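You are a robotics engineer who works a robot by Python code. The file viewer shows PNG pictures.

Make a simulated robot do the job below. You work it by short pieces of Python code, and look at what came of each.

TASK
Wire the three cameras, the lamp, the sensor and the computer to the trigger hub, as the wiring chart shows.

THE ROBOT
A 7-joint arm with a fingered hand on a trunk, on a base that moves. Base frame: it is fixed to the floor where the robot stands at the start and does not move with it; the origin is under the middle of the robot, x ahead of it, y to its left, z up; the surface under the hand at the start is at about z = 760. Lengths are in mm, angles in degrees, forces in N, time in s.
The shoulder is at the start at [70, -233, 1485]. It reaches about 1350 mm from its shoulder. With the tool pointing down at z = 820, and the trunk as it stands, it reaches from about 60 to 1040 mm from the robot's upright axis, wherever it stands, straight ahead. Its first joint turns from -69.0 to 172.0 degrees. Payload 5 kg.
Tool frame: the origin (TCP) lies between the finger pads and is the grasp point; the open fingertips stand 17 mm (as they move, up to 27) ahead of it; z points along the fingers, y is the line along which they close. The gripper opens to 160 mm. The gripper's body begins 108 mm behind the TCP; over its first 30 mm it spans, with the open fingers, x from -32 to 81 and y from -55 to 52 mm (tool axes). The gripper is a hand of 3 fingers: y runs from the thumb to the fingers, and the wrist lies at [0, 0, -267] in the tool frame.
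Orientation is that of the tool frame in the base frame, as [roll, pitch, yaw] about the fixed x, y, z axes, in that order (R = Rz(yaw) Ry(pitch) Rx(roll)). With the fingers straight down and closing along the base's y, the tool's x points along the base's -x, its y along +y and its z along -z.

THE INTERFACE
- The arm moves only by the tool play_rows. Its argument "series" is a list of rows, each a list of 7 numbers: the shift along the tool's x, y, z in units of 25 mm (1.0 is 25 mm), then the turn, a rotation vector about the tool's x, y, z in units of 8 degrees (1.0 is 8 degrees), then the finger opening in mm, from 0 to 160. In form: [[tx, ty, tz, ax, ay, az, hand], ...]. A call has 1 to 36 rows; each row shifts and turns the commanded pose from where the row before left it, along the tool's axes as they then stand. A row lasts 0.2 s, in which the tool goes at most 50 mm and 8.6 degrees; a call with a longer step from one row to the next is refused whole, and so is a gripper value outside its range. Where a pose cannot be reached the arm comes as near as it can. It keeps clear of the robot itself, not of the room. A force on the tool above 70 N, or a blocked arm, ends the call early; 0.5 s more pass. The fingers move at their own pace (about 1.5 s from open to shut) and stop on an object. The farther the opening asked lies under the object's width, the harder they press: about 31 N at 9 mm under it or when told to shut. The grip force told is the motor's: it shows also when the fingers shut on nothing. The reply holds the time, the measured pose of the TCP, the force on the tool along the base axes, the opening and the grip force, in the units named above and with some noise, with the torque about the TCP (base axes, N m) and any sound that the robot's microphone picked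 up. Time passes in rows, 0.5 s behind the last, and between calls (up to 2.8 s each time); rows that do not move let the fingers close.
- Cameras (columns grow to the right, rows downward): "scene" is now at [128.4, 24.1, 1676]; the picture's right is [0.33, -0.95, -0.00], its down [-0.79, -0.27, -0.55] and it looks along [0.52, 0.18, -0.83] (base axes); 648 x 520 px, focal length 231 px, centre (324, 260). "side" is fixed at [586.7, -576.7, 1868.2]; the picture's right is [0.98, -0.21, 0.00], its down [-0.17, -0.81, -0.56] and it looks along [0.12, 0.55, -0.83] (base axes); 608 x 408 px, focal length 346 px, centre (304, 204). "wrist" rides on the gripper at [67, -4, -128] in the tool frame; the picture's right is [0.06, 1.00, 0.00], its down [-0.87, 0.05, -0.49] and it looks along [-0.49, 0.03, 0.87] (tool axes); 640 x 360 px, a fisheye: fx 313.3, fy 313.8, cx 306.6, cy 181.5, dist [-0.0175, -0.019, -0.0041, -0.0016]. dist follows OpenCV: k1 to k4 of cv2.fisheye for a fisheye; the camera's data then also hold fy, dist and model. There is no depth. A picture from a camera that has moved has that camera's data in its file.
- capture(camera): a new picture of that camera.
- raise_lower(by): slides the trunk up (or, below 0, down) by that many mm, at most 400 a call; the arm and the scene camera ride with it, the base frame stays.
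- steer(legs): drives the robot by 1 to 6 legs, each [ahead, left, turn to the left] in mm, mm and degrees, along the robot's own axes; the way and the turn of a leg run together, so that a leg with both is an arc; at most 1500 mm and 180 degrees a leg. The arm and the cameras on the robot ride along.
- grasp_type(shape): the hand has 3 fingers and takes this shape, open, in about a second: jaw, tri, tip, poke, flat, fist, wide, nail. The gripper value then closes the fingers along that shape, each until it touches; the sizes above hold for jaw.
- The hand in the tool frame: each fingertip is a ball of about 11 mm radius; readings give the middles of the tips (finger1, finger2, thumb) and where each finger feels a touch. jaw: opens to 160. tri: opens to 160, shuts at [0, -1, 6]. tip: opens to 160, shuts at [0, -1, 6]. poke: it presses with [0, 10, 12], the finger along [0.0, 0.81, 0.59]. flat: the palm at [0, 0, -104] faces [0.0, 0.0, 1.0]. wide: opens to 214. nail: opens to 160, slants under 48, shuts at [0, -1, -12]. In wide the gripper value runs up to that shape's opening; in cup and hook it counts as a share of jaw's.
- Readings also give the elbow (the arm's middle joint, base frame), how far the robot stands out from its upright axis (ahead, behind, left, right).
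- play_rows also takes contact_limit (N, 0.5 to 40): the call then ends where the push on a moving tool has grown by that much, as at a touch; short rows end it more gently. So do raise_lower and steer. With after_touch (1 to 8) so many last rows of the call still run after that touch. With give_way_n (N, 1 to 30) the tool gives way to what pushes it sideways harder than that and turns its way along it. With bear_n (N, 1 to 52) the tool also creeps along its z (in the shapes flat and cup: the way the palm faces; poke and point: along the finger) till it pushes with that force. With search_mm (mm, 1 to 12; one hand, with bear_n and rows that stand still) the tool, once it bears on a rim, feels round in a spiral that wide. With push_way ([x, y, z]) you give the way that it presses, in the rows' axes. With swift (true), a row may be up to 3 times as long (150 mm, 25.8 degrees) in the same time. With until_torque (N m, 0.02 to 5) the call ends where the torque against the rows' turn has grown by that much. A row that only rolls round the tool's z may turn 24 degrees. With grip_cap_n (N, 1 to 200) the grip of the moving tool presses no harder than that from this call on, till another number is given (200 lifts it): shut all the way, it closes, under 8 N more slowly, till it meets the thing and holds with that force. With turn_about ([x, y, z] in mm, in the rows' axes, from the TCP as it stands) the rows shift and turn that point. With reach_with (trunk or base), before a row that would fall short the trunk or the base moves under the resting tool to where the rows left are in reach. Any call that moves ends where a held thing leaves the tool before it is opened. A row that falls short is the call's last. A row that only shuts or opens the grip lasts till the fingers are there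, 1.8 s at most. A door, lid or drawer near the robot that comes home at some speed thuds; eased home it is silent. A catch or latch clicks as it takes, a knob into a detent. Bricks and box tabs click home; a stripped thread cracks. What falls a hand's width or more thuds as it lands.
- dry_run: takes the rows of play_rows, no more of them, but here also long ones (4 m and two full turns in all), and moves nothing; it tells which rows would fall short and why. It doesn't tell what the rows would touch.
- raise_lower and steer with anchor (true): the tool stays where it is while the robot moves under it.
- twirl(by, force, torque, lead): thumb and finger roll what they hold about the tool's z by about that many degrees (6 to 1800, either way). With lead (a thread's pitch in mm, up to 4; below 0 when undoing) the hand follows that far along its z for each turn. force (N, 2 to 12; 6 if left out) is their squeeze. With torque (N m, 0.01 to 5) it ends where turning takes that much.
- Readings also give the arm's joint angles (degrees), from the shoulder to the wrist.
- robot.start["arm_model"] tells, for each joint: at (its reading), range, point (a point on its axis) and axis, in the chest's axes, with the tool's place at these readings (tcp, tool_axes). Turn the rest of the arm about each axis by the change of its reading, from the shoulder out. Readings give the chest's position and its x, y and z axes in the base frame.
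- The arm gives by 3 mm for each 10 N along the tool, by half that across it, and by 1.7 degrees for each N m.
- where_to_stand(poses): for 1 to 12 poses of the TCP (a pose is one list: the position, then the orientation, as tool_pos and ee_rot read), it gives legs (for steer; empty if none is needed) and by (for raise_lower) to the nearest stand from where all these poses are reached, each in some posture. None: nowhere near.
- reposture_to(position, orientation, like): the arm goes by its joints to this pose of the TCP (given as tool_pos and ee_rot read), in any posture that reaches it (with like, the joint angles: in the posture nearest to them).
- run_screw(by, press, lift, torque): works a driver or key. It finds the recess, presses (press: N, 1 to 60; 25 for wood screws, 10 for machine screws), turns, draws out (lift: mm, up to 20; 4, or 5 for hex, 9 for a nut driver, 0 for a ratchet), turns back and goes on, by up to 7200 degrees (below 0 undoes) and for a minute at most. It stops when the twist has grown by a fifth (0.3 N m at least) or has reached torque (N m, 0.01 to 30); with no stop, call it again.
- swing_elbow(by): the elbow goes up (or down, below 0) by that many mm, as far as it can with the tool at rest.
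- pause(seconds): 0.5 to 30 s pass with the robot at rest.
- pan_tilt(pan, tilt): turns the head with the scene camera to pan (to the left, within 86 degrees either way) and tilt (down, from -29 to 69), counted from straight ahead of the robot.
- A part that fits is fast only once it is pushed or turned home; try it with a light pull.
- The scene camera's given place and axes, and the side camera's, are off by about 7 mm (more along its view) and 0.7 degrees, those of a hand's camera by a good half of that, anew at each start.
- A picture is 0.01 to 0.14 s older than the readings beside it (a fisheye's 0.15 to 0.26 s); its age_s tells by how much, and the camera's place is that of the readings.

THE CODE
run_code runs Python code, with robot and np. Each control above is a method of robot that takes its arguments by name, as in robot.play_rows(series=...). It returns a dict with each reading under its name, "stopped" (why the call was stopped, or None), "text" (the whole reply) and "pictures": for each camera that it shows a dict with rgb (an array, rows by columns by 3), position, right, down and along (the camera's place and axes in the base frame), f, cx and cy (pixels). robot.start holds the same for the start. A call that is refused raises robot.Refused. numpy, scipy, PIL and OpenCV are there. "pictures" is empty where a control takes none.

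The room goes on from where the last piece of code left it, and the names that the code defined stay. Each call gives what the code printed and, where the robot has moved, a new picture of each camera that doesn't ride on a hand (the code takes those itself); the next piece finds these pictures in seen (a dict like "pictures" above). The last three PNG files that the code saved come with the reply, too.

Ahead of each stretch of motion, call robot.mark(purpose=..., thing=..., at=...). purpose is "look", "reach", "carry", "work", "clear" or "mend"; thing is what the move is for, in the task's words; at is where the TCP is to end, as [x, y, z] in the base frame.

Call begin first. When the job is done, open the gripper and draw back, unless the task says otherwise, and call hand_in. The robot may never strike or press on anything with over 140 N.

Request:
begin()

```text
The code runs in /workdir/runs/start0.
time_s: 0.0
tool_pos: [496.2, 313.8, 1179.1]
ee_rot: [180.0, 0.0, 180.0]
wrist_force: [0.0, -1.0, -1.0]
moment: [0.02, 0.01, -0.02]
width: 159.8
finger_force: 0.0
shape: jaw
fingertips: [[15.5, 90.0, 6.2], [-15.1, 90.6, 6.6], [-0.1, -91.1, 5.0]]
joint angles: [101.0, -10.3, -92.9, 103.5, -82.8, 9.2, 114.0]
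elbow: [607.2, -95.6, 1586.7]
trunk travel left (down, up): [-875.0, 65.0]
robot x, y, heading: [-2.0, -0.4, 0.3]
stands out: [702.0, 280.0, 415.0, 314.0]
chest position: [6.9, -0.4, 1484.5]
chest axes: [[1.0, 0.0, -0.0044], [0.0, 1.0, 0.0002], [0.0044, -0.0002, 1.0]]
head pan, tilt: [19.0, 56.4]
at 0 s; pictures: scene, side
```

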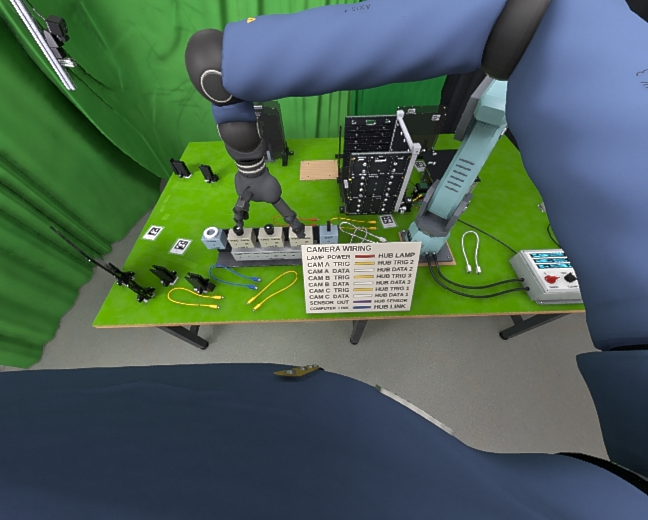

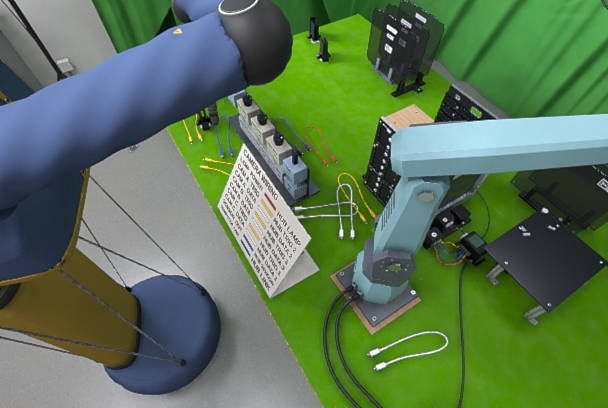

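```python
from PIL import Image
import cv2, os, json
print(robot.start.keys())
print(robot.start['arm_model'])
print({k:v for k,v in robot.start['pictures']['scene'].items() if k!='rgb'})
def save(rgb,name,scale=1,box=None):
    im=Image.fromarray(np.asarray(rgb).astype(np.uint8))
    if box: im=im.crop(box)
    if scale!=1: im=im.resize((int(im.width*scale),int(im.height*scale)),Image.BICUBIC)
    im.save(name)
w=robot.capture(camera='wrist')
print(w['text'])
print({k:v for k,v in w['pictures']['wrist'].items() if k!='rgb'})
save(w['pictures']['wrist']['rgb'],'w0.png',2)
save(robot.start['pictures']['scene']['rgb'],'s0.png',5,(140,180,440,330))
save(robot.start['pictures']['side']['rgb'],'d0.png',4,(150,60,460,380))
```

```text
dict_keys(['stopped', 'text', 'time_s', 'tool_pos', 'ee_rot', 'wrist_force', 'moment', 'width', 'finger_force', 'shape', 'fingertips', 'joint angles', 'elbow', 'trunk travel left (down, up)', 'robot x, y, heading', 'stands out', 'chest position', 'chest axes', 'head pan, tilt', 'pictures', 'arm_model'])
{'at': [100.99, -10.27, -92.87, 103.46, -82.84, 9.2, 114.01], 'range': [[-66.0, 170.0], [-23.0, 147.0], [-147.0, 147.0], [2.0, 144.0], [-84.0, 84.0], [-115.0, 115.0], [-172.0, 172.0]], 'point': [[63.5, -145.0, 0.9], [63.5, -232.9, 0.9], [226.1, -202.9, 33.2], [599.3, -95.7, 105.4], [469.9, 307.2, 58.1], [484.4, 313.4, -34.8], [484.8, 313.4, -89.7]], 'axis': [[0.0, -1.0, 0.0002], [0.1949, -0.0002, -0.9808], [0.9651, 0.1783, 0.1918], [-0.2034, 0.0494, 0.9778], [0.9002, 0.4021, 0.167], [-0.4073, 0.9133, -0.0033], [0.008, -0.0001, -1.0]], 'slides': [False, False, False, False, False, False, False], 'tcp': [486.5, 313.4, -301.5], 'tool_axes': [[-1.0, -0.0004, -0.008], [-0.0004, 1.0, -0.0001], [0.008, -0.0001, -1.0]]}
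{'position': array([ 128.4,   24.1, 1676. ]), 'right': array([ 0.3251, -0.9457, -0.0016]), 'down': array([-0.7899, -0.2706, -0.5503]), 'along': array([ 0.5199,  0.1802, -0.835 ]), 'f': 231.2, 'cx': 324.0, 'cy': 260.0, 'age_s': 0.035}
taken
{'position': array([ 430.7,  308. , 1306.2]), 'right': array([-0.0645,  0.9979,  0.0012]), 'down': array([0.8697, 0.0556, 0.4905]), 'along': array([ 0.4894,  0.0327, -0.8714]), 'f': 313.3, 'cx': 306.6, 'cy': 181.5, 'fy': 313.8, 'dist': array([-0.0175, -0.019 , -0.0041, -0.0016]), 'model': 'fisheye', 'age_s': 0.235}
at 0 s; pictures: w0.png, s0.png, d0.png
```

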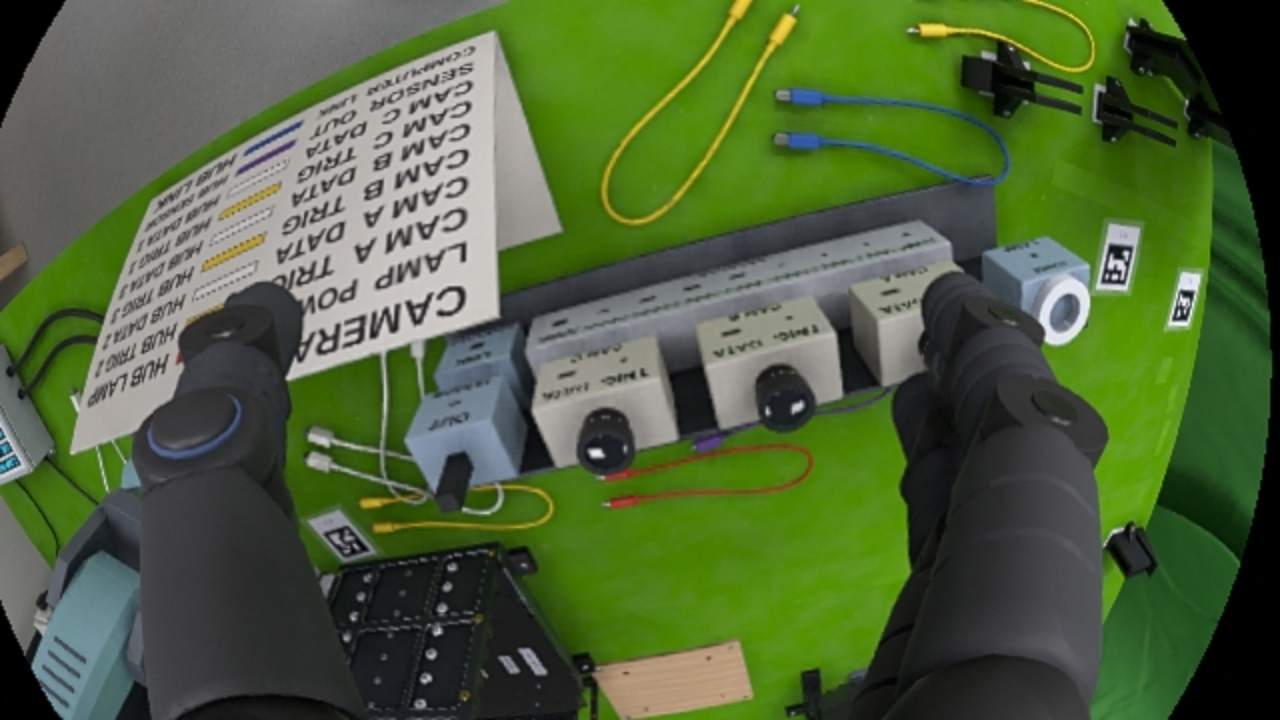

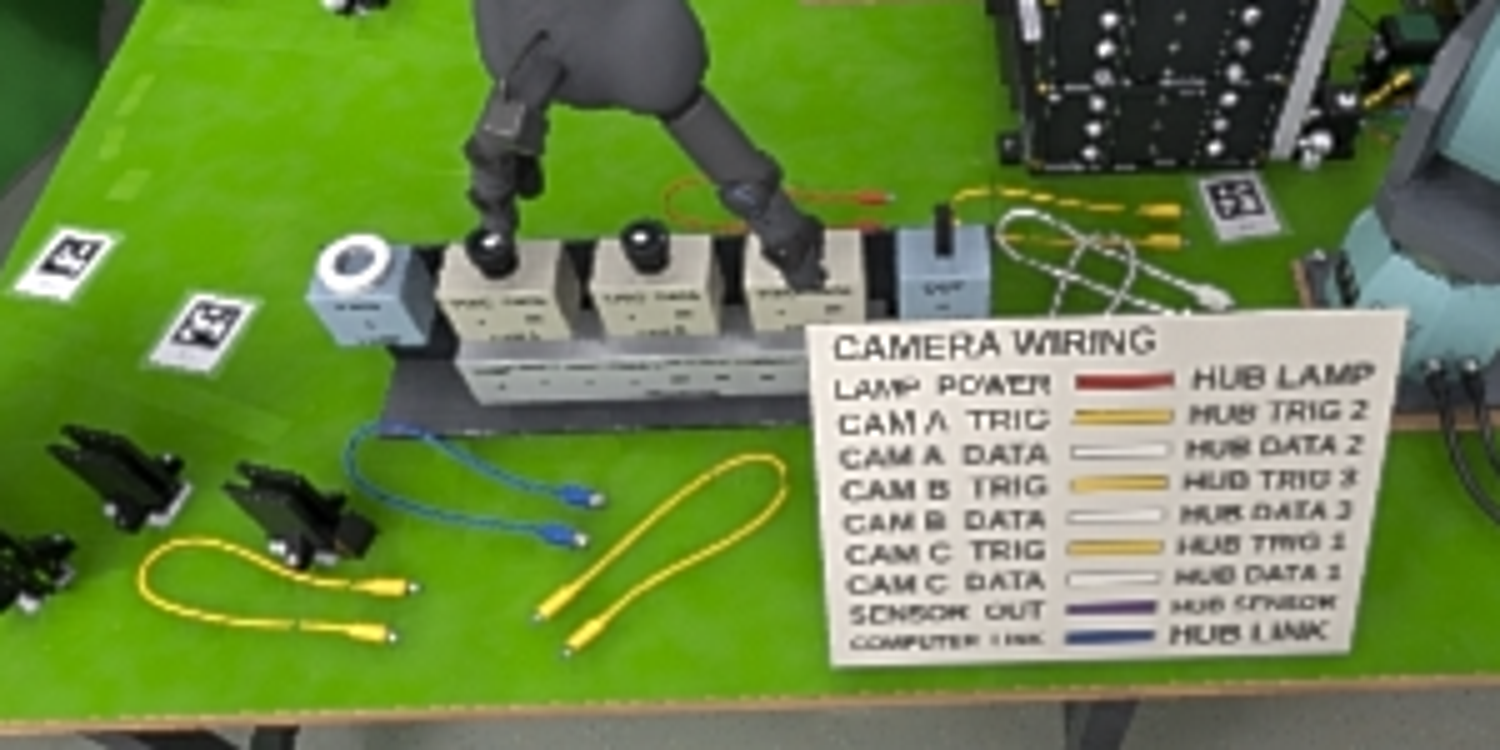

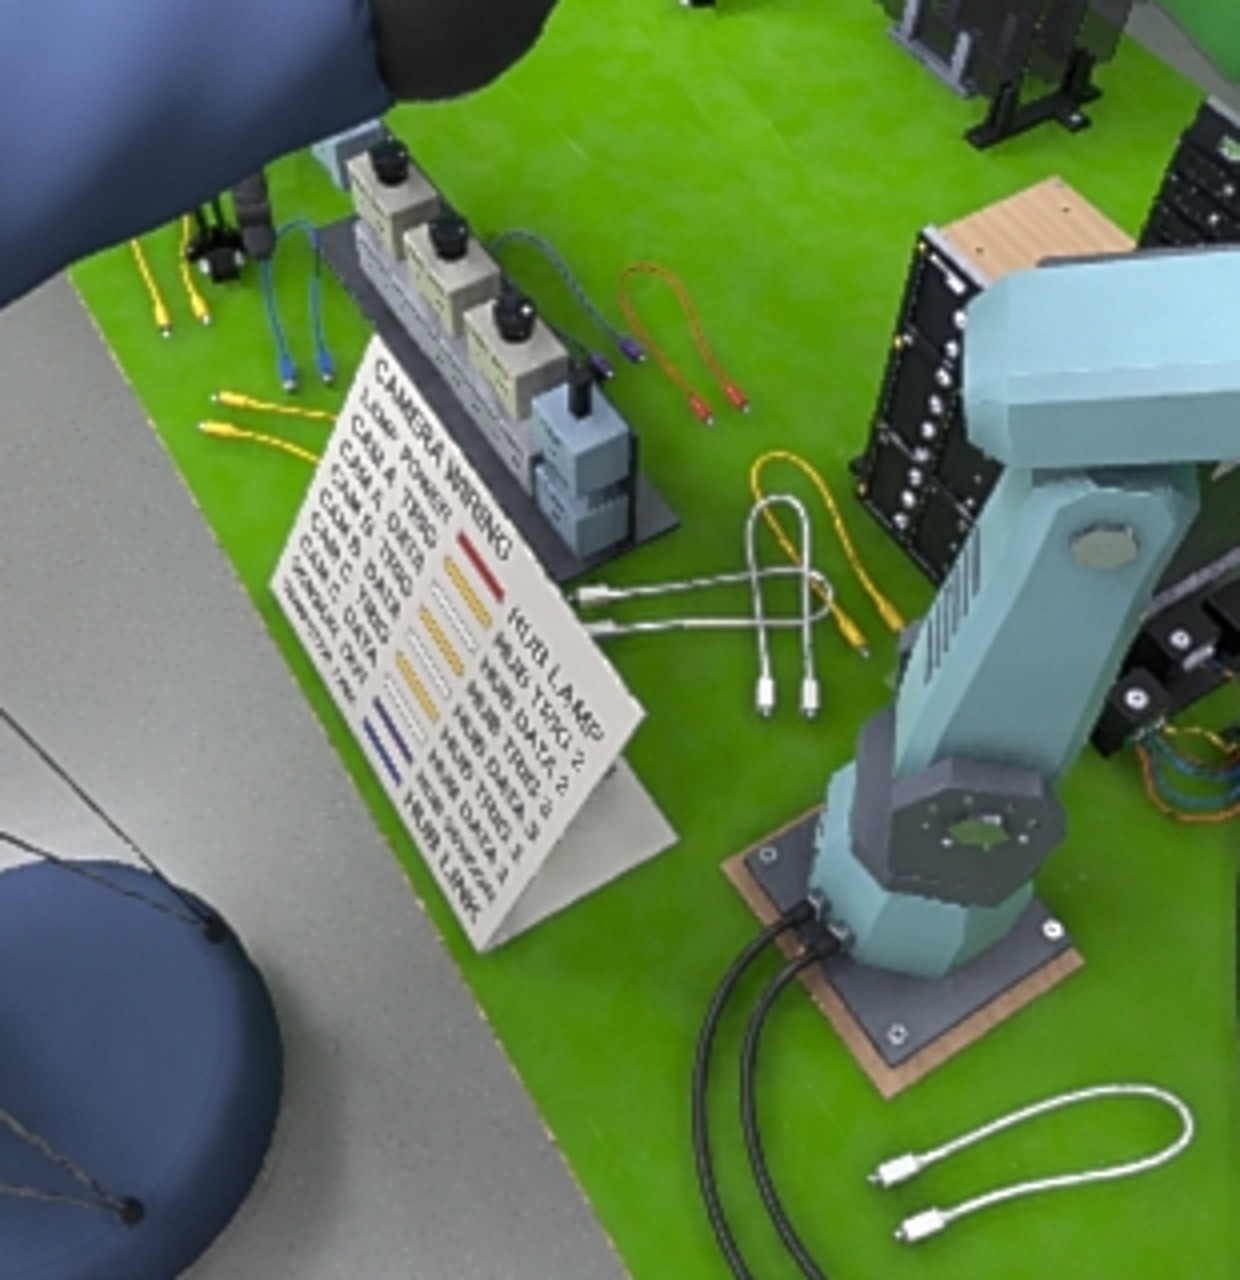

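```python
from scipy.spatial.transform import Rotation as Rot
def grab(cam,n=1):
    ps=[robot.capture(camera=cam) for _ in range(n)]
    p=dict(ps[-1]['pictures'][cam])
    p['rgb']=np.mean([q['pictures'][cam]['rgb'].astype(np.float32) for q in ps],0)
    for k in ('position','right','down','along'):
        p[k]=np.mean([q['pictures'][cam][k] for q in ps],0)
    p['reply']={k:v for k,v in ps[-1].items() if k!='pictures'}
    return p
def camR(p):
    M=np.array([p['right'],p['down'],p['along']]).T
    u,s,vt=np.linalg.svd(M); return u@vt
def ray(p,u,v):
    x=(u-p['cx'])/p['f']; y=(v-p['cy'])/p.get('fy',p['f'])
    if p.get('model')=='fisheye':
        td=np.hypot(x,y); k=p['dist']; t=td
        for _ in range(20):
            t=td/(1+k[0]*t**2+k[1]*t**4+k[2]*t**6+k[3]*t**8)
        d=np.array([np.sin(t)*x/max(td,1e-9),np.sin(t)*y/max(td,1e-9),np.cos(t)])
    else:
        d=np.array([x,y,1.]); d/=np.linalg.norm(d)
    return camR(p)@d
def proj(p,P):
    P=np.asarray(P,float)
    c=(P-p['position'])@camR(p)
    if p.get('model')=='fisheye':
        r=np.hypot(c[...,0],c[...,1]); t=np.arctan2(r,c[...,2]); k=p['dist']
        td=t*(1+k[0]*t**2+k[1]*t**4+k[2]*t**6+k[3]*t**8)
        s=td/np.maximum(r,1e-9)
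        return np.stack([p['cx']+p['f']*c[...,0]*s,p['cy']+p['fy']*c[...,1]*s],-1)
    return np.stack([p['cx']+p['f']*c[...,0]/c[...,2],p['cy']+p['f']*c[...,1]/c[...,2]],-1)
def onz(p,u,v,z=760):
    d=ray(p,u,v); return p['position']+d*(z-p['position'][2])/d[2]
def tri(obs):
    A=np.zeros((3,3));b=np.zeros(3)
    for p,u,v in obs:
        d=ray(p,u,v);M=np.eye(3)-np.outer(d,d);A+=M;b+=M@p['position']
    X=np.linalg.solve(A,b)
    return X,[np.round(proj(p,X)-[u,v],1) for p,u,v in obs]
def crop(p,box,scale,name,grid=10,gain=1.0):
    rgb=np.clip(p['rgb']*gain,0,255).astype(np.uint8)
    x0,y0,x1,y1=box
    im=cv2.resize(rgb[y0:y1,x0:x1],None,fx=scale,fy=scale,interpolation=cv2.INTER_CUBIC)
    im=np.ascontiguousarray(im)
    if grid:
        for x in range((x0//grid+1)*grid,x1,grid):
            X=int((x-x0+0.5)*scale); cv2.line(im,(X,0),(X,8),(255,0,255),1); cv2.putText(im,str(x),(X-12,20),0,0.4,(255,0,255),1)
        for y in range((y0//grid+1)*grid,y1,grid):
            Y=int((y-y0+0.5)*scale); cv2.line(im,(0,Y),(8,Y),(255,0,255),1); cv2.putText(im,str(y),(10,Y+4),0,0.4,(255,0,255),1)
    Image.fromarray(im).save(name)
def ortho(p,O,ex,ey,W,H,res):
    # image: column along ex, row along ey ; O top-left
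    a=np.arange(int(W*res))/res; b=np.arange(int(H*res))/res
    P=np.asarray(O)[None,None]+a[None,:,None]*np.asarray(ex)+b[:,None,None]*np.asarray(ey)
    uv=proj(p,P).astype(np.float32)
    return np.clip(cv2.remap(p['rgb'].astype(np.float32),uv[...,0],uv[...,1],cv2.INTER_CUBIC),0,255).astype(np.uint8)
def topview(p,xr,yr,z,res,name,grid=50):
    im=ortho(p,[xr[1],yr[1],z],[0,-1,0],[-1,0,0],yr[1]-yr[0],xr[1]-xr[0],res)
    im=np.ascontiguousarray(im)
    if grid:
        for x in range(int(np.ceil(xr[0]/grid))*grid,int(xr[1]),grid):
            Y=int((xr[1]-x)*res); cv2.putText(im,str(x),(2,Y+4),0,0.45,(255,0,255),1)
            for y in range(int(np.ceil(yr[0]/grid))*grid,int(yr[1]),grid):
                X=int((yr[1]-y)*res); cv2.drawMarker(im,(X,Y),(255,0,255),0,6,1)
        for y in range(int(np.ceil(yr[0]/grid))*grid,int(yr[1]),grid):
            X=int((yr[1]-y)*res); cv2.putText(im,str(y),(X-14,14),0,0.45,(255,0,255),1)
    if name: Image.fromarray(im).save(name)
    return im
S0=grab('scene',8); D0=grab('side',8); W0=grab('wrist',8)
print(S0['reply']['text'])
topview(S0,(250,1100),(-550,850),760,1.1,'a.png')
topview(D0,(250,1100),(-550,850),760,1.1,'b.png')
topview(W0,(250,1100),(-550,850),760,1.1,'c.png')
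```

```text
taken
at 0 s; pictures: a.png, b.png, c.png
```

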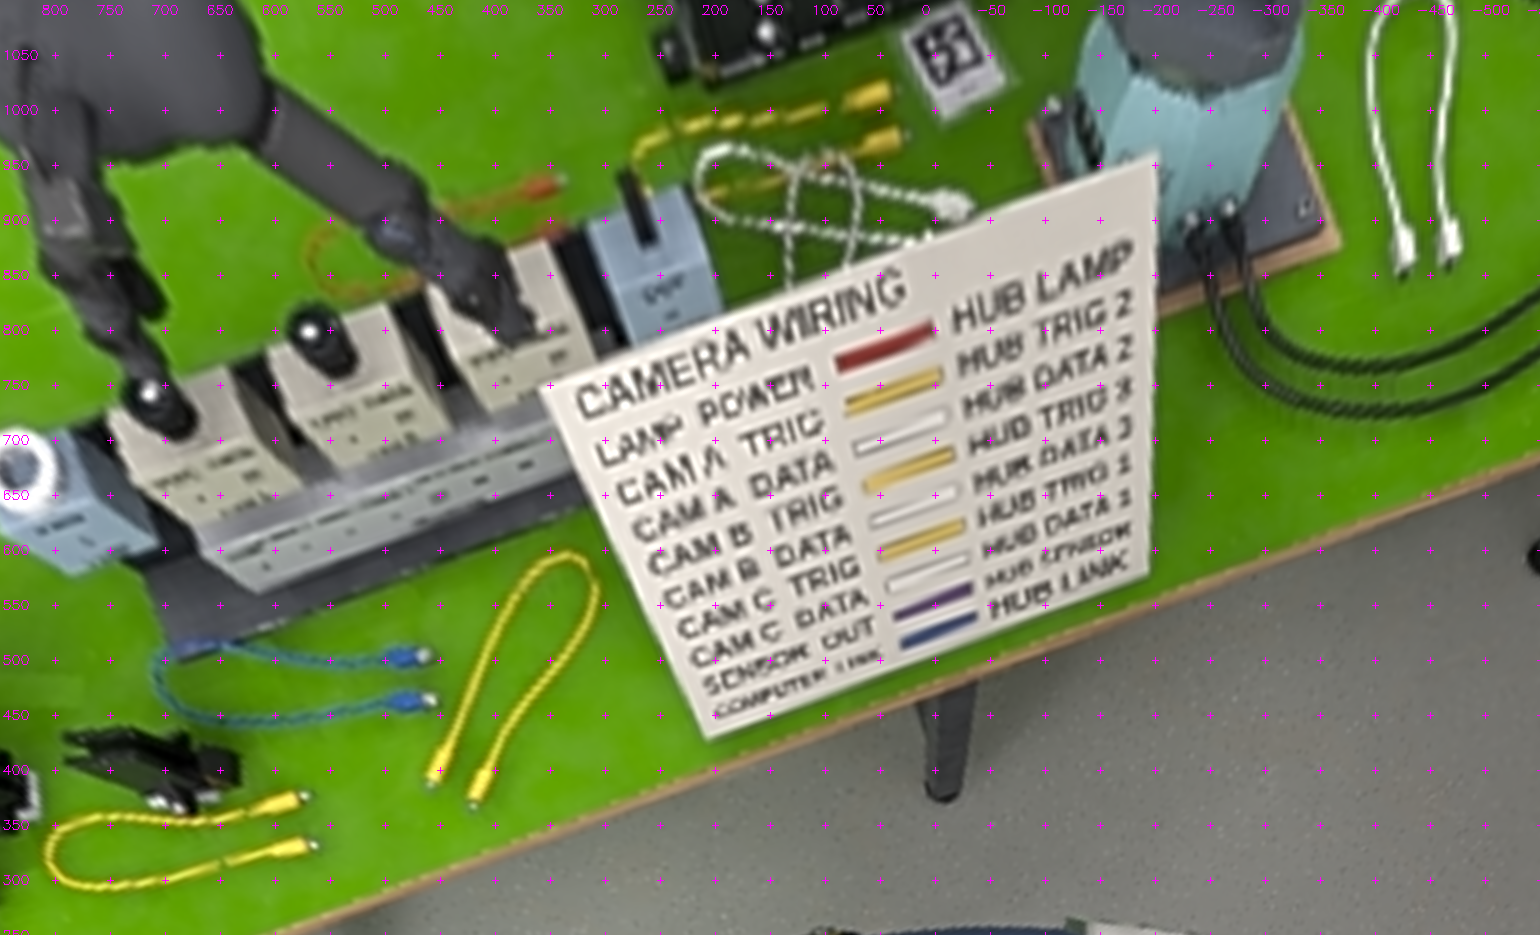

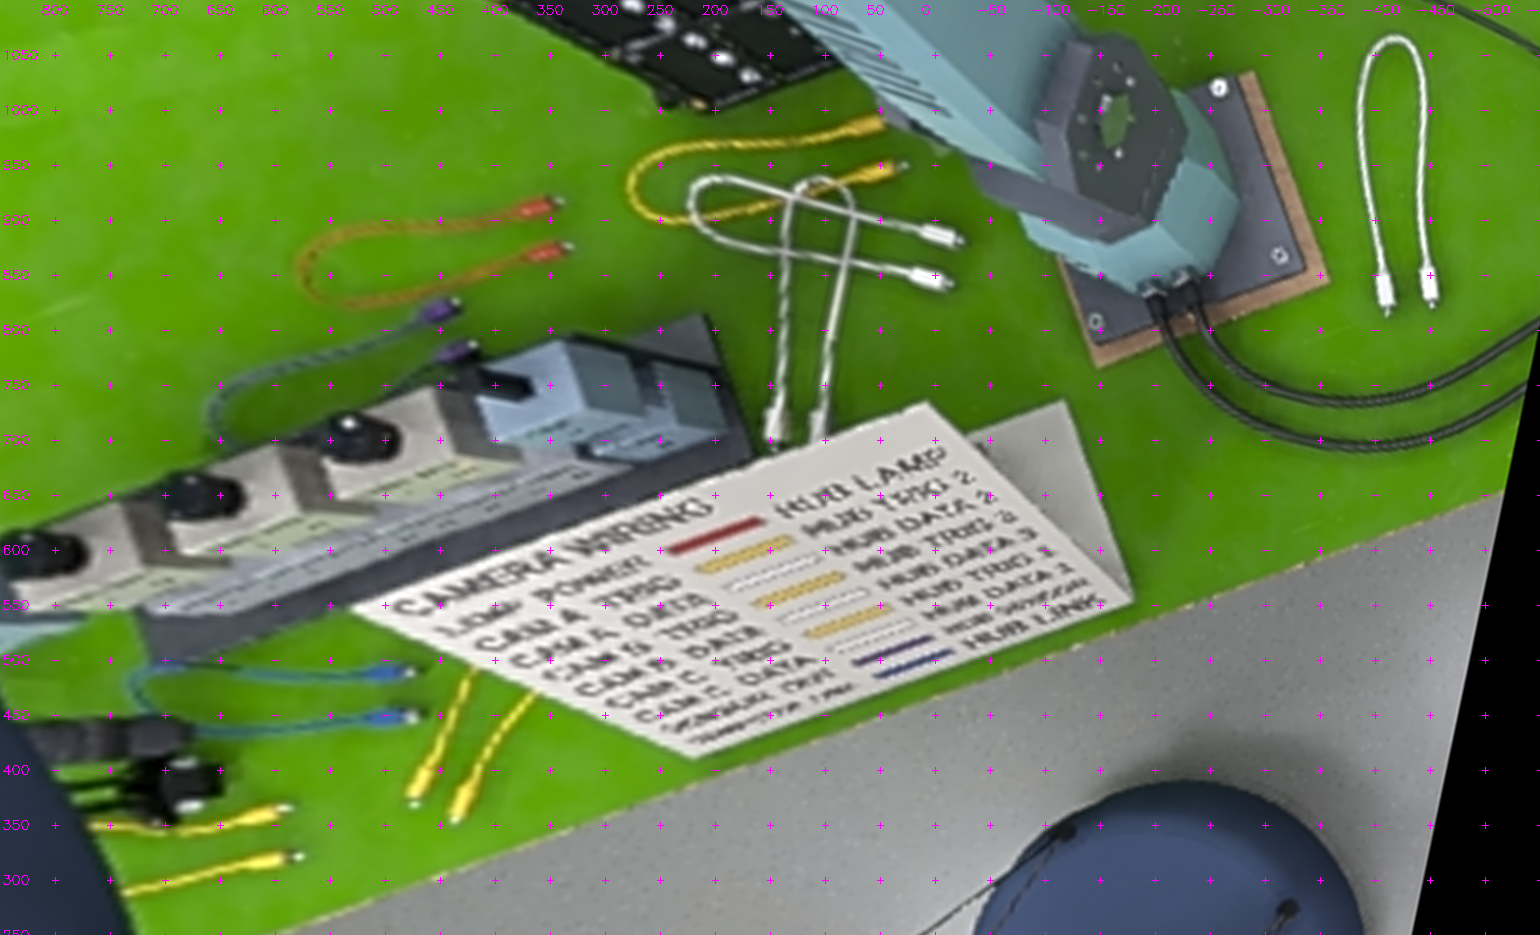

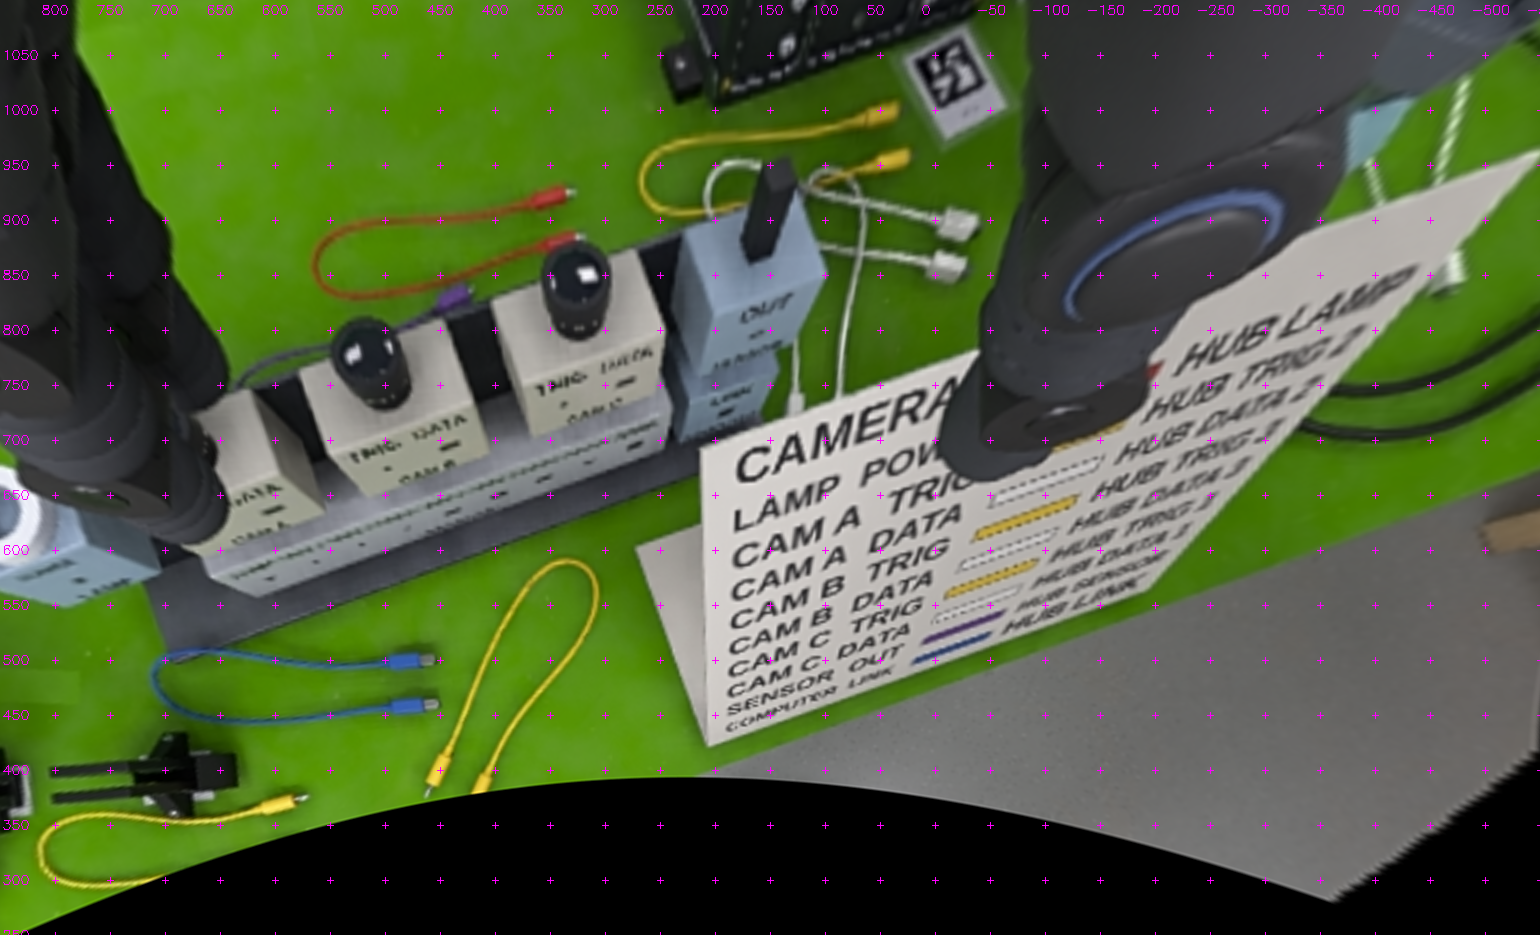

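```python
crop(W0,(190,70,560,270),4,'a.png',10)
crop(S0,(195,215,345,275),10,'b.png',10)
crop(D0,(215,85,335,215),9,'c.png',10)
```

```text
at 0 s; pictures: a.png, b.png, c.png
```

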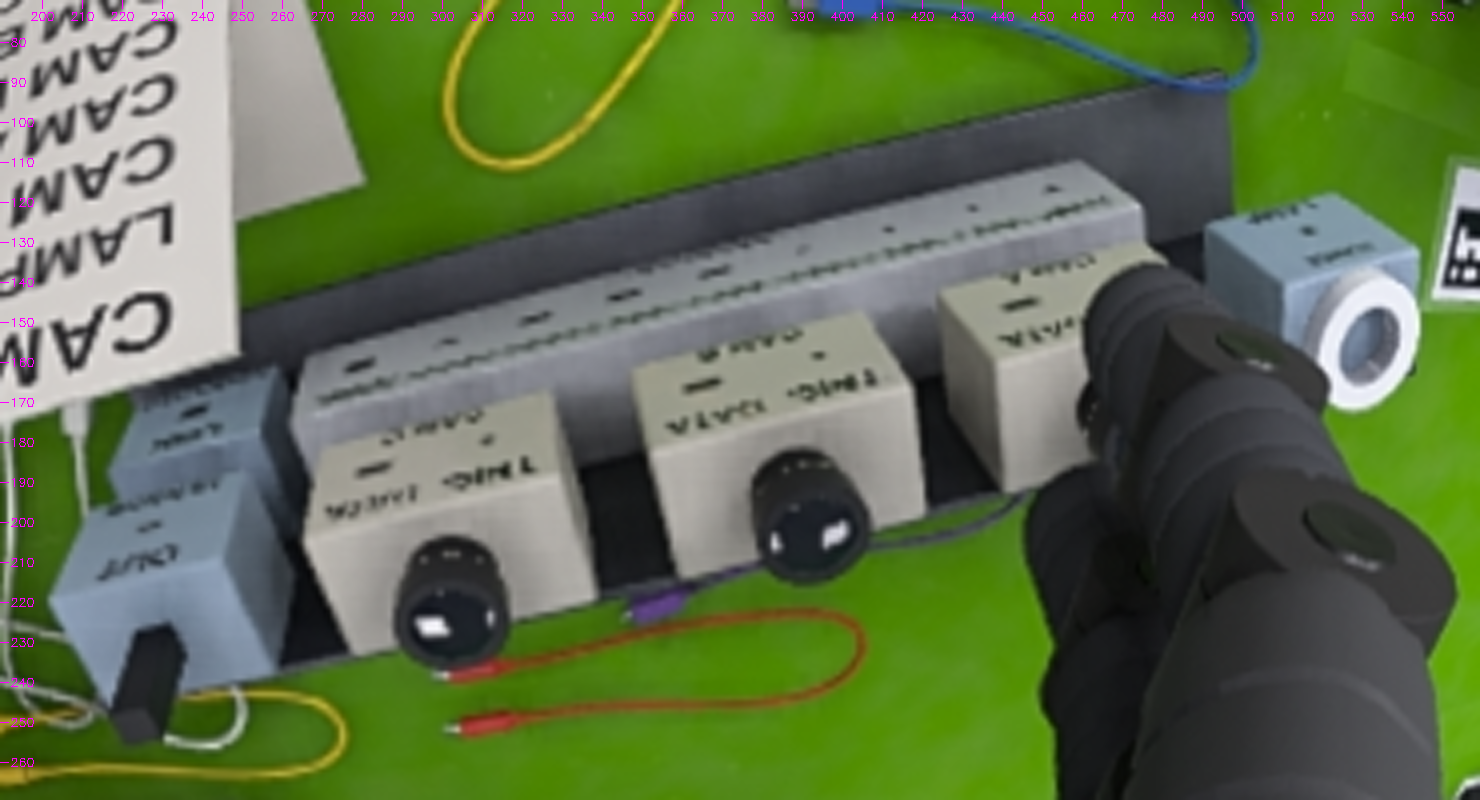

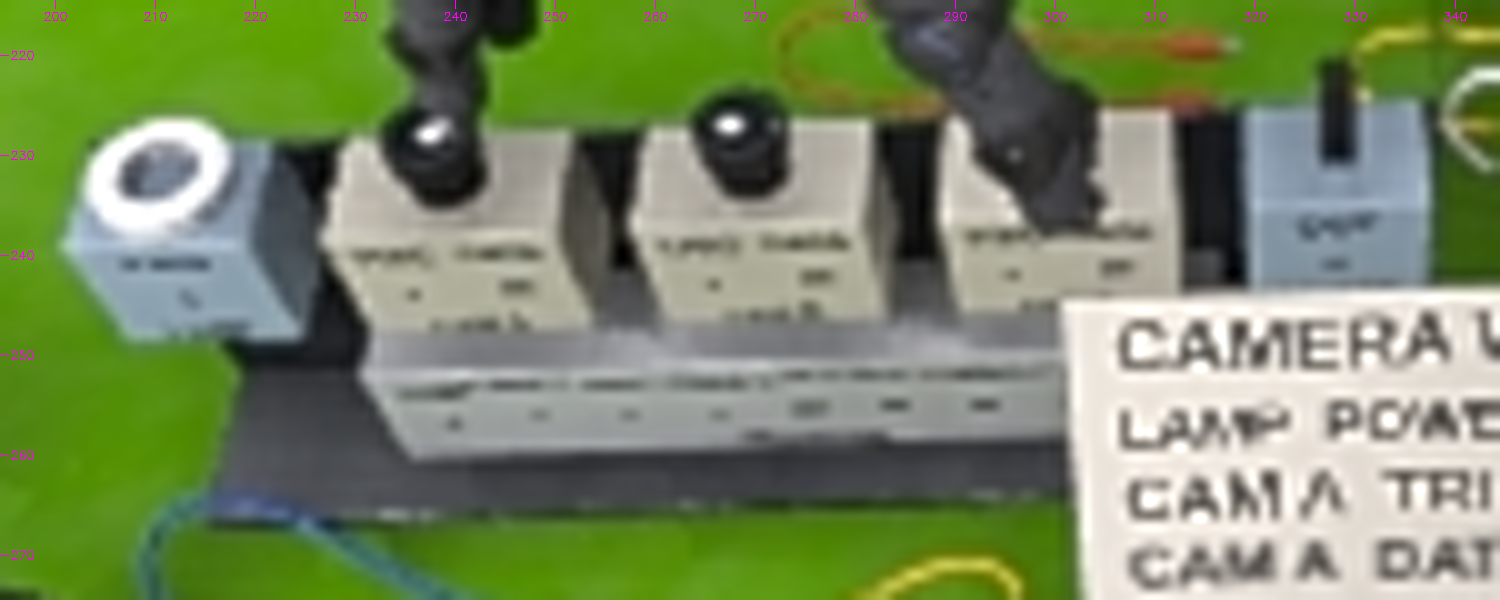

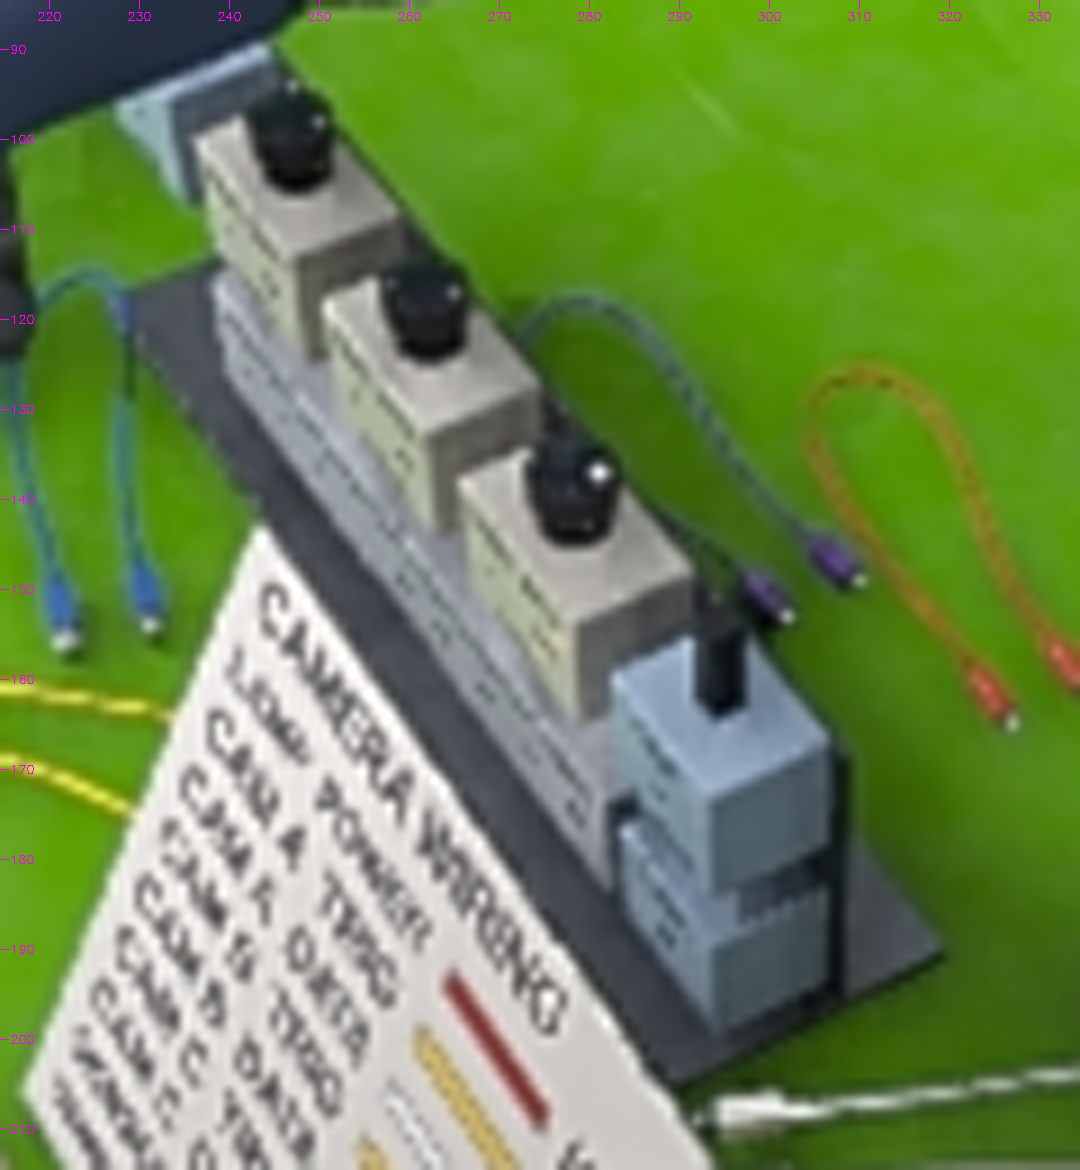

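```python
from scipy.optimize import least_squares
def cv_(box,s): return lambda X,Y:(box[0]+X/s-0.5,box[1]+Y/s-0.5)
cW=cv_((190,70),4);cS=cv_((195,215),10);cD=cv_((215,85),9)
pts={'plateFL':dict(W=(1222,70),S=(207,520),D=(120,303)),
'hubTL':dict(W=(1140,208),S=(362,372),D=(213,285)),
'hubBL':dict(W=(1080,160),S=(415,460),D=(228,375)),
'hubTR':dict(W=(291,410),D=(605,800)),
'hubBR':dict(W=(306,356),D=(608,890)),
'ATL':dict(S=(322,235),D=(193,140)),
'ATR':dict(W=(995,370),S=(555,230),D=(298,258)),
'ABR':dict(W=(938,291),S=(590,328),D=(308,360)),
'BTL':dict(W=(912,387),S=(630,228),D=(322,302)),
'BTR':dict(W=(655,445),S=(865,222),D=(428,430)),
'BBR':dict(W=(633,367),S=(885,318),D=(437,533)),
'BBL':dict(W=(865,312),S=(657,325)),
'CTL':dict(W=(572,473),S=(938,218),D=(458,482)),
'CTR':dict(W=(305,530),S=(1180,212),D=(575,620)),
'CTRb':dict(W=(352,652),S=(1170,108),D=(692,572)),
'BTRb':dict(W=(678,580),S=(872,120),D=(540,380)),
'STL':dict(W=(220,563),S=(1247,208),D=(612,680)),
'STR':dict(W=(48,598),S=(1432,205),D=(708,772)),
'LTL':dict(W=(1418,248),S=(62,243)),'LBL':dict(W=(1335,194),S=(127,338)),'LBR':dict(W=(1205,218),S=(303,338)),'LTR':dict(W=(1283,282),S=(250,238)),
'lamp':dict(W=(1309,231),S=(188,298)),'Adata':dict(W=(1020,304),S=(518,287)),'Btrig':dict(W=(819,356),S=(713,285)),'Bdata':dict(W=(702,385),S=(817,277)),
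'Ctrig':dict(W=(487,440),S=(1012,274)),'Cdata':dict(W=(374,469),S=(1116,267)),'sensor':dict(W=(150,526),S=(1335,263)),
'h0':dict(W=(1051,188),S=(454,423)),'h1':dict(W=(973,208),S=(540,414)),'h2':dict(W=(888,229),S=(628,414)),'h3':dict(W=(803,248),S=(720,414)),
'h4':dict(W=(714,272),S=(809,408)),'h5':dict(W=(624,295),S=(895,404)),'h6':dict(W=(536,318),S=(985,404))}
cv={'W':cW,'S':cS,'D':cD}; cams={'W':W0,'S':S0,'D':D0}
obs={k:{c:cv[c](*v[c]) for c in v} for k,v in pts.items()}
# table points from top views (picture px -> table -> camera px)
def tv(c,X,Y): return tuple(proj(cams[c],[1100-Y/1.1,850-X/1.1,760]))
tp={'blue1':dict(S=(430,656),D=(418,672),W=(434,660)),'blue2':dict(S=(436,701),D=(421,717),W=(438,704)),'y1':dict(S=(312,797),D=(292,807),W=(307,798)),
'chartFL':dict(S=(706,740),D=(694,758),W=(709,746)),'red':dict(S=(568,180),D=(563,202),W=(576,192)),'chartFR':dict(S=(1149,574),D=(1134,601)),'wood':dict(S=(1340,245),D=(1328,282)),'chartTL':dict(S=(540,388),D=(350,608),W=(700,447)),'chartTR':dict(S=(1156,151),D=(927,402))}
for k,v in tp.items(): obs[k]={c:tv(c,*v[c]) for c in v}
def adj(p,x):
    q=dict(p); R=Rot.from_rotvec(np.radians(x[3:6])).as_matrix()
    q['position']=p['position']+x[:3]
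    for k in ('right','down','along'): q[k]=R@p[k]
    return q
names=list(obs); X0=np.array([tri([(cams[c],*o) for c,o in obs[k].items()])[0] for k in names])
def res(x):
    cs={c:adj(cams[c],x[6*i:6*i+6]) for i,c in enumerate('WSD')}
    r=[]
    for i,c in enumerate('WSD'):
        s=(2.5,0.3) if c=='W' else (5,0.5)
        r+=list(x[6*i:6*i+3]/s[0])+list(x[6*i+3:6*i+6]/s[1])
    P=x[18:].reshape(-1,3)
    for k,Pk in zip(names,P):
        for c,o in obs[k].items(): r+=list((proj(cs[c],Pk)-o)/0.5)
    return np.array(r)
sol=least_squares(res,np.r_[np.zeros(18),X0.ravel()],loss='soft_l1')
print(sol.x[:18].reshape(3,6).round(2), np.sqrt(np.mean(sol.fun**2)))
PT=dict(zip(names,sol.x[18:].reshape(-1,3)))
Wa,Sa,Da=[adj(cams[c],sol.x[6*i:6*i+6]) for i,c in enumerate('WSD')]
face=[k for k in names if k not in tp and k not in('plateFL','CTRb','BTRb')]
F=np.array([PT[k] for k in face]); a=np.polyfit(F[:,1],F[:,0],1); print(a,np.degrees(np.arctan(-a[0])))
th=np.arctan(-a[0]); N=np.array([np.cos(th),np.sin(th),0]); L=np.array([-np.sin(th),np.cos(th),0]); O=F.mean(0)*[1,1,0]
for k in names: print(k,PT[k].round(1),((PT[k]-O)@N).round(1),((PT[k]-O)@L).round(1))
im=ortho(Wa,O+L*330+[0,0,940],-L,[0,0,-1],660,190,2.4); Image.fromarray(im).save('a.png')
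```

```text
[[-1.18  0.45  0.81 -0.18 -0.2  -0.06]
 [ 0.79 -1.04 -2.48  0.35  0.41 -0.72]
 [ 4.89 -0.76 -0.86 -0.26 -0.16 -0.04]] 0.6285677929690998
[-3.65295967e-01  7.73683612e+02] 20.06704477994256
plateFL [498.4 686.2 764.8] -23.1 264.3
hubTL [555.8 605.7 841.1] 3.2 169.1
hubBL [553.  603.  781.7] -0.4 167.4
hubTR [679.7 248.4 842.1] -3.0 -209.1
hubBR [681.5 247.8 784.3] -1.6 -210.2
ATL [559.5 587.3 940. ] 0.4 150.4
ATR [596.4 503.4 935.4] 6.2 59.0
ABR [591.7 501.2 876. ] 1.0 58.6
BTL [604.  471.5 938.6] 2.4 26.5
BTR [635.4 384.9 934.9] 2.2 -65.6
BBR [634.  383.9 875.9] 0.5 -66.1
BBL [605.7 474.9 869.7] 5.1 29.0
CTL [647.4 357.1 935.3] 3.9 -95.9
CTR [677.7 265.  935.9] 0.8 -192.8
CTRb [729.5 282.8 938.5] 55.5 -193.9
BTRb [686.5 400.1 941.1] 55.4 -68.9
STL [689.8 234.4 940.7] 1.6 -225.7
STR [712.6 166.  941. ] -0.4 -297.8
LTL [523.1 684.4 942. ] -0.5 254.2
LBL [524.7 689.7 873.5] 2.8 258.6
LBR [544.6 613.7 881. ] -4.6 180.4
LTR [543.3 605.6 953.2] -8.6 173.2
lamp [535.3 652.2 905.3] -0.1 219.7
Adata [582.3 522.6 905.5] -0.4 81.9
Btrig [614.6 450.2 895.8] 5.0 2.8
Bdata [624.4 404.5 907.2] -1.5 -43.5
Ctrig [654.  328.7 903.6] 0.4 -124.8
Cdata [667.5 287.5 906.6] -1.1 -168.1
sensor [697.9 200.5 908.3] -2.4 -260.3
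h0 [562.3 577.  807.1] -0.5 139.9
h1 [573.7 535.5 817.1] -4.2 97.0
h2 [589.4 499.9 811.6] -1.6 58.1
h3 [604.  464.  806.5] -0.2 19.5
h4 [617.3 425.1 810.1] -1.0 -21.7
h5 [629.1 386.6 814.8] -3.1 -62.0
h6 [645.5 350.5 808.1] -0.2 -101.4
blue1 [499.7 452.4 767.5] -102.1 44.3
blue2 [460.  448.7 767.7] -140.7 54.5
y1 [376.  568.1 762.6] -178.6 195.4
chartFL [422.1 205.4 766.6] -259.8 -161.1
red [922.6 324.3 766.2] 251.2 -221.2
chartFR [ 562.1 -191.3  769.8] -264.4 -581.8
wood [ 849.8 -365.   769.4] -53.8 -843.6
chartTL [ 566.4  258.5 1024.8] -106.0 -160.7
chartTR [ 706.7 -138.5 1026.1] -110.4 -581.7
at 0 s; pictures: a.png
```

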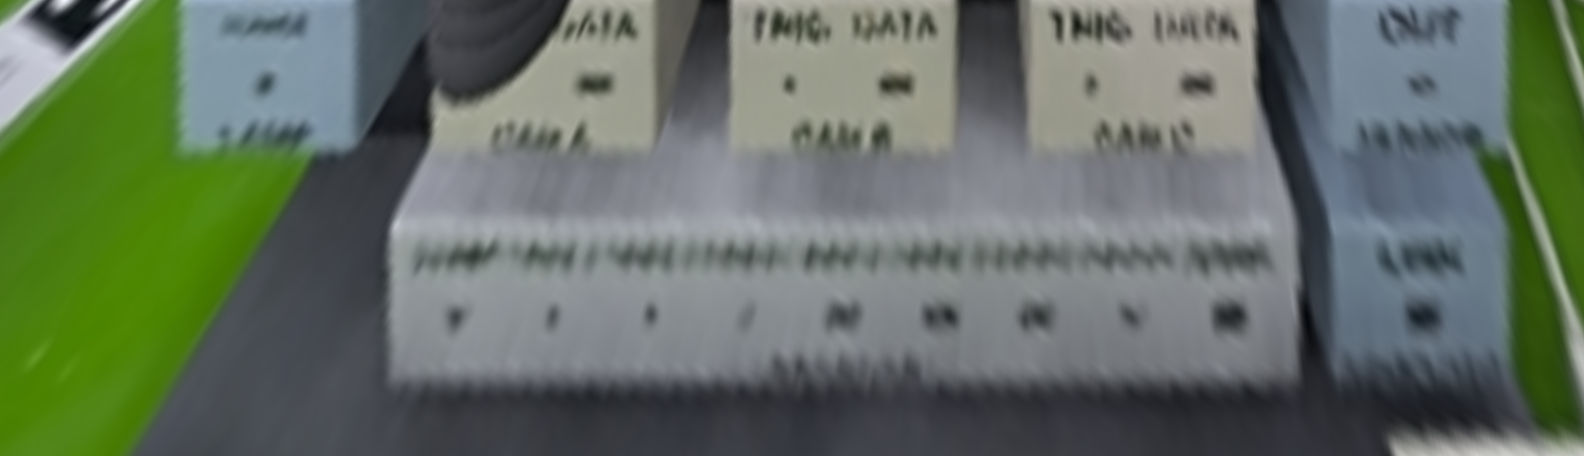

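```python
print(O,th)
# hand outline in plane x=496
im=ortho(Sa,[496,500,1700],[0,-1,0],[0,0,-1],400,580,1.6); im=np.ascontiguousarray(im)
for z in range(1150,1700,50):
    cv2.putText(im,str(1179-z),(2,int((1700-z)*1.6)),0,0.45,(255,0,255),1)
    for y in range(-150,200,50): cv2.drawMarker(im,(int((500-314-y)*1.6),int((1700-z)*1.6)),(255,0,255),0,6,1)
Image.fromarray(im).save('a.png')
crop(S0,(330,60,600,320),4,'b.png',20)
crop(W0,(290,0,570,110),5,'c.png',20)
```

```text
[610.82296778 445.83203506   0.        ] 0.35023600255513865
at 0 s; pictures: a.png, b.png, c.png
```

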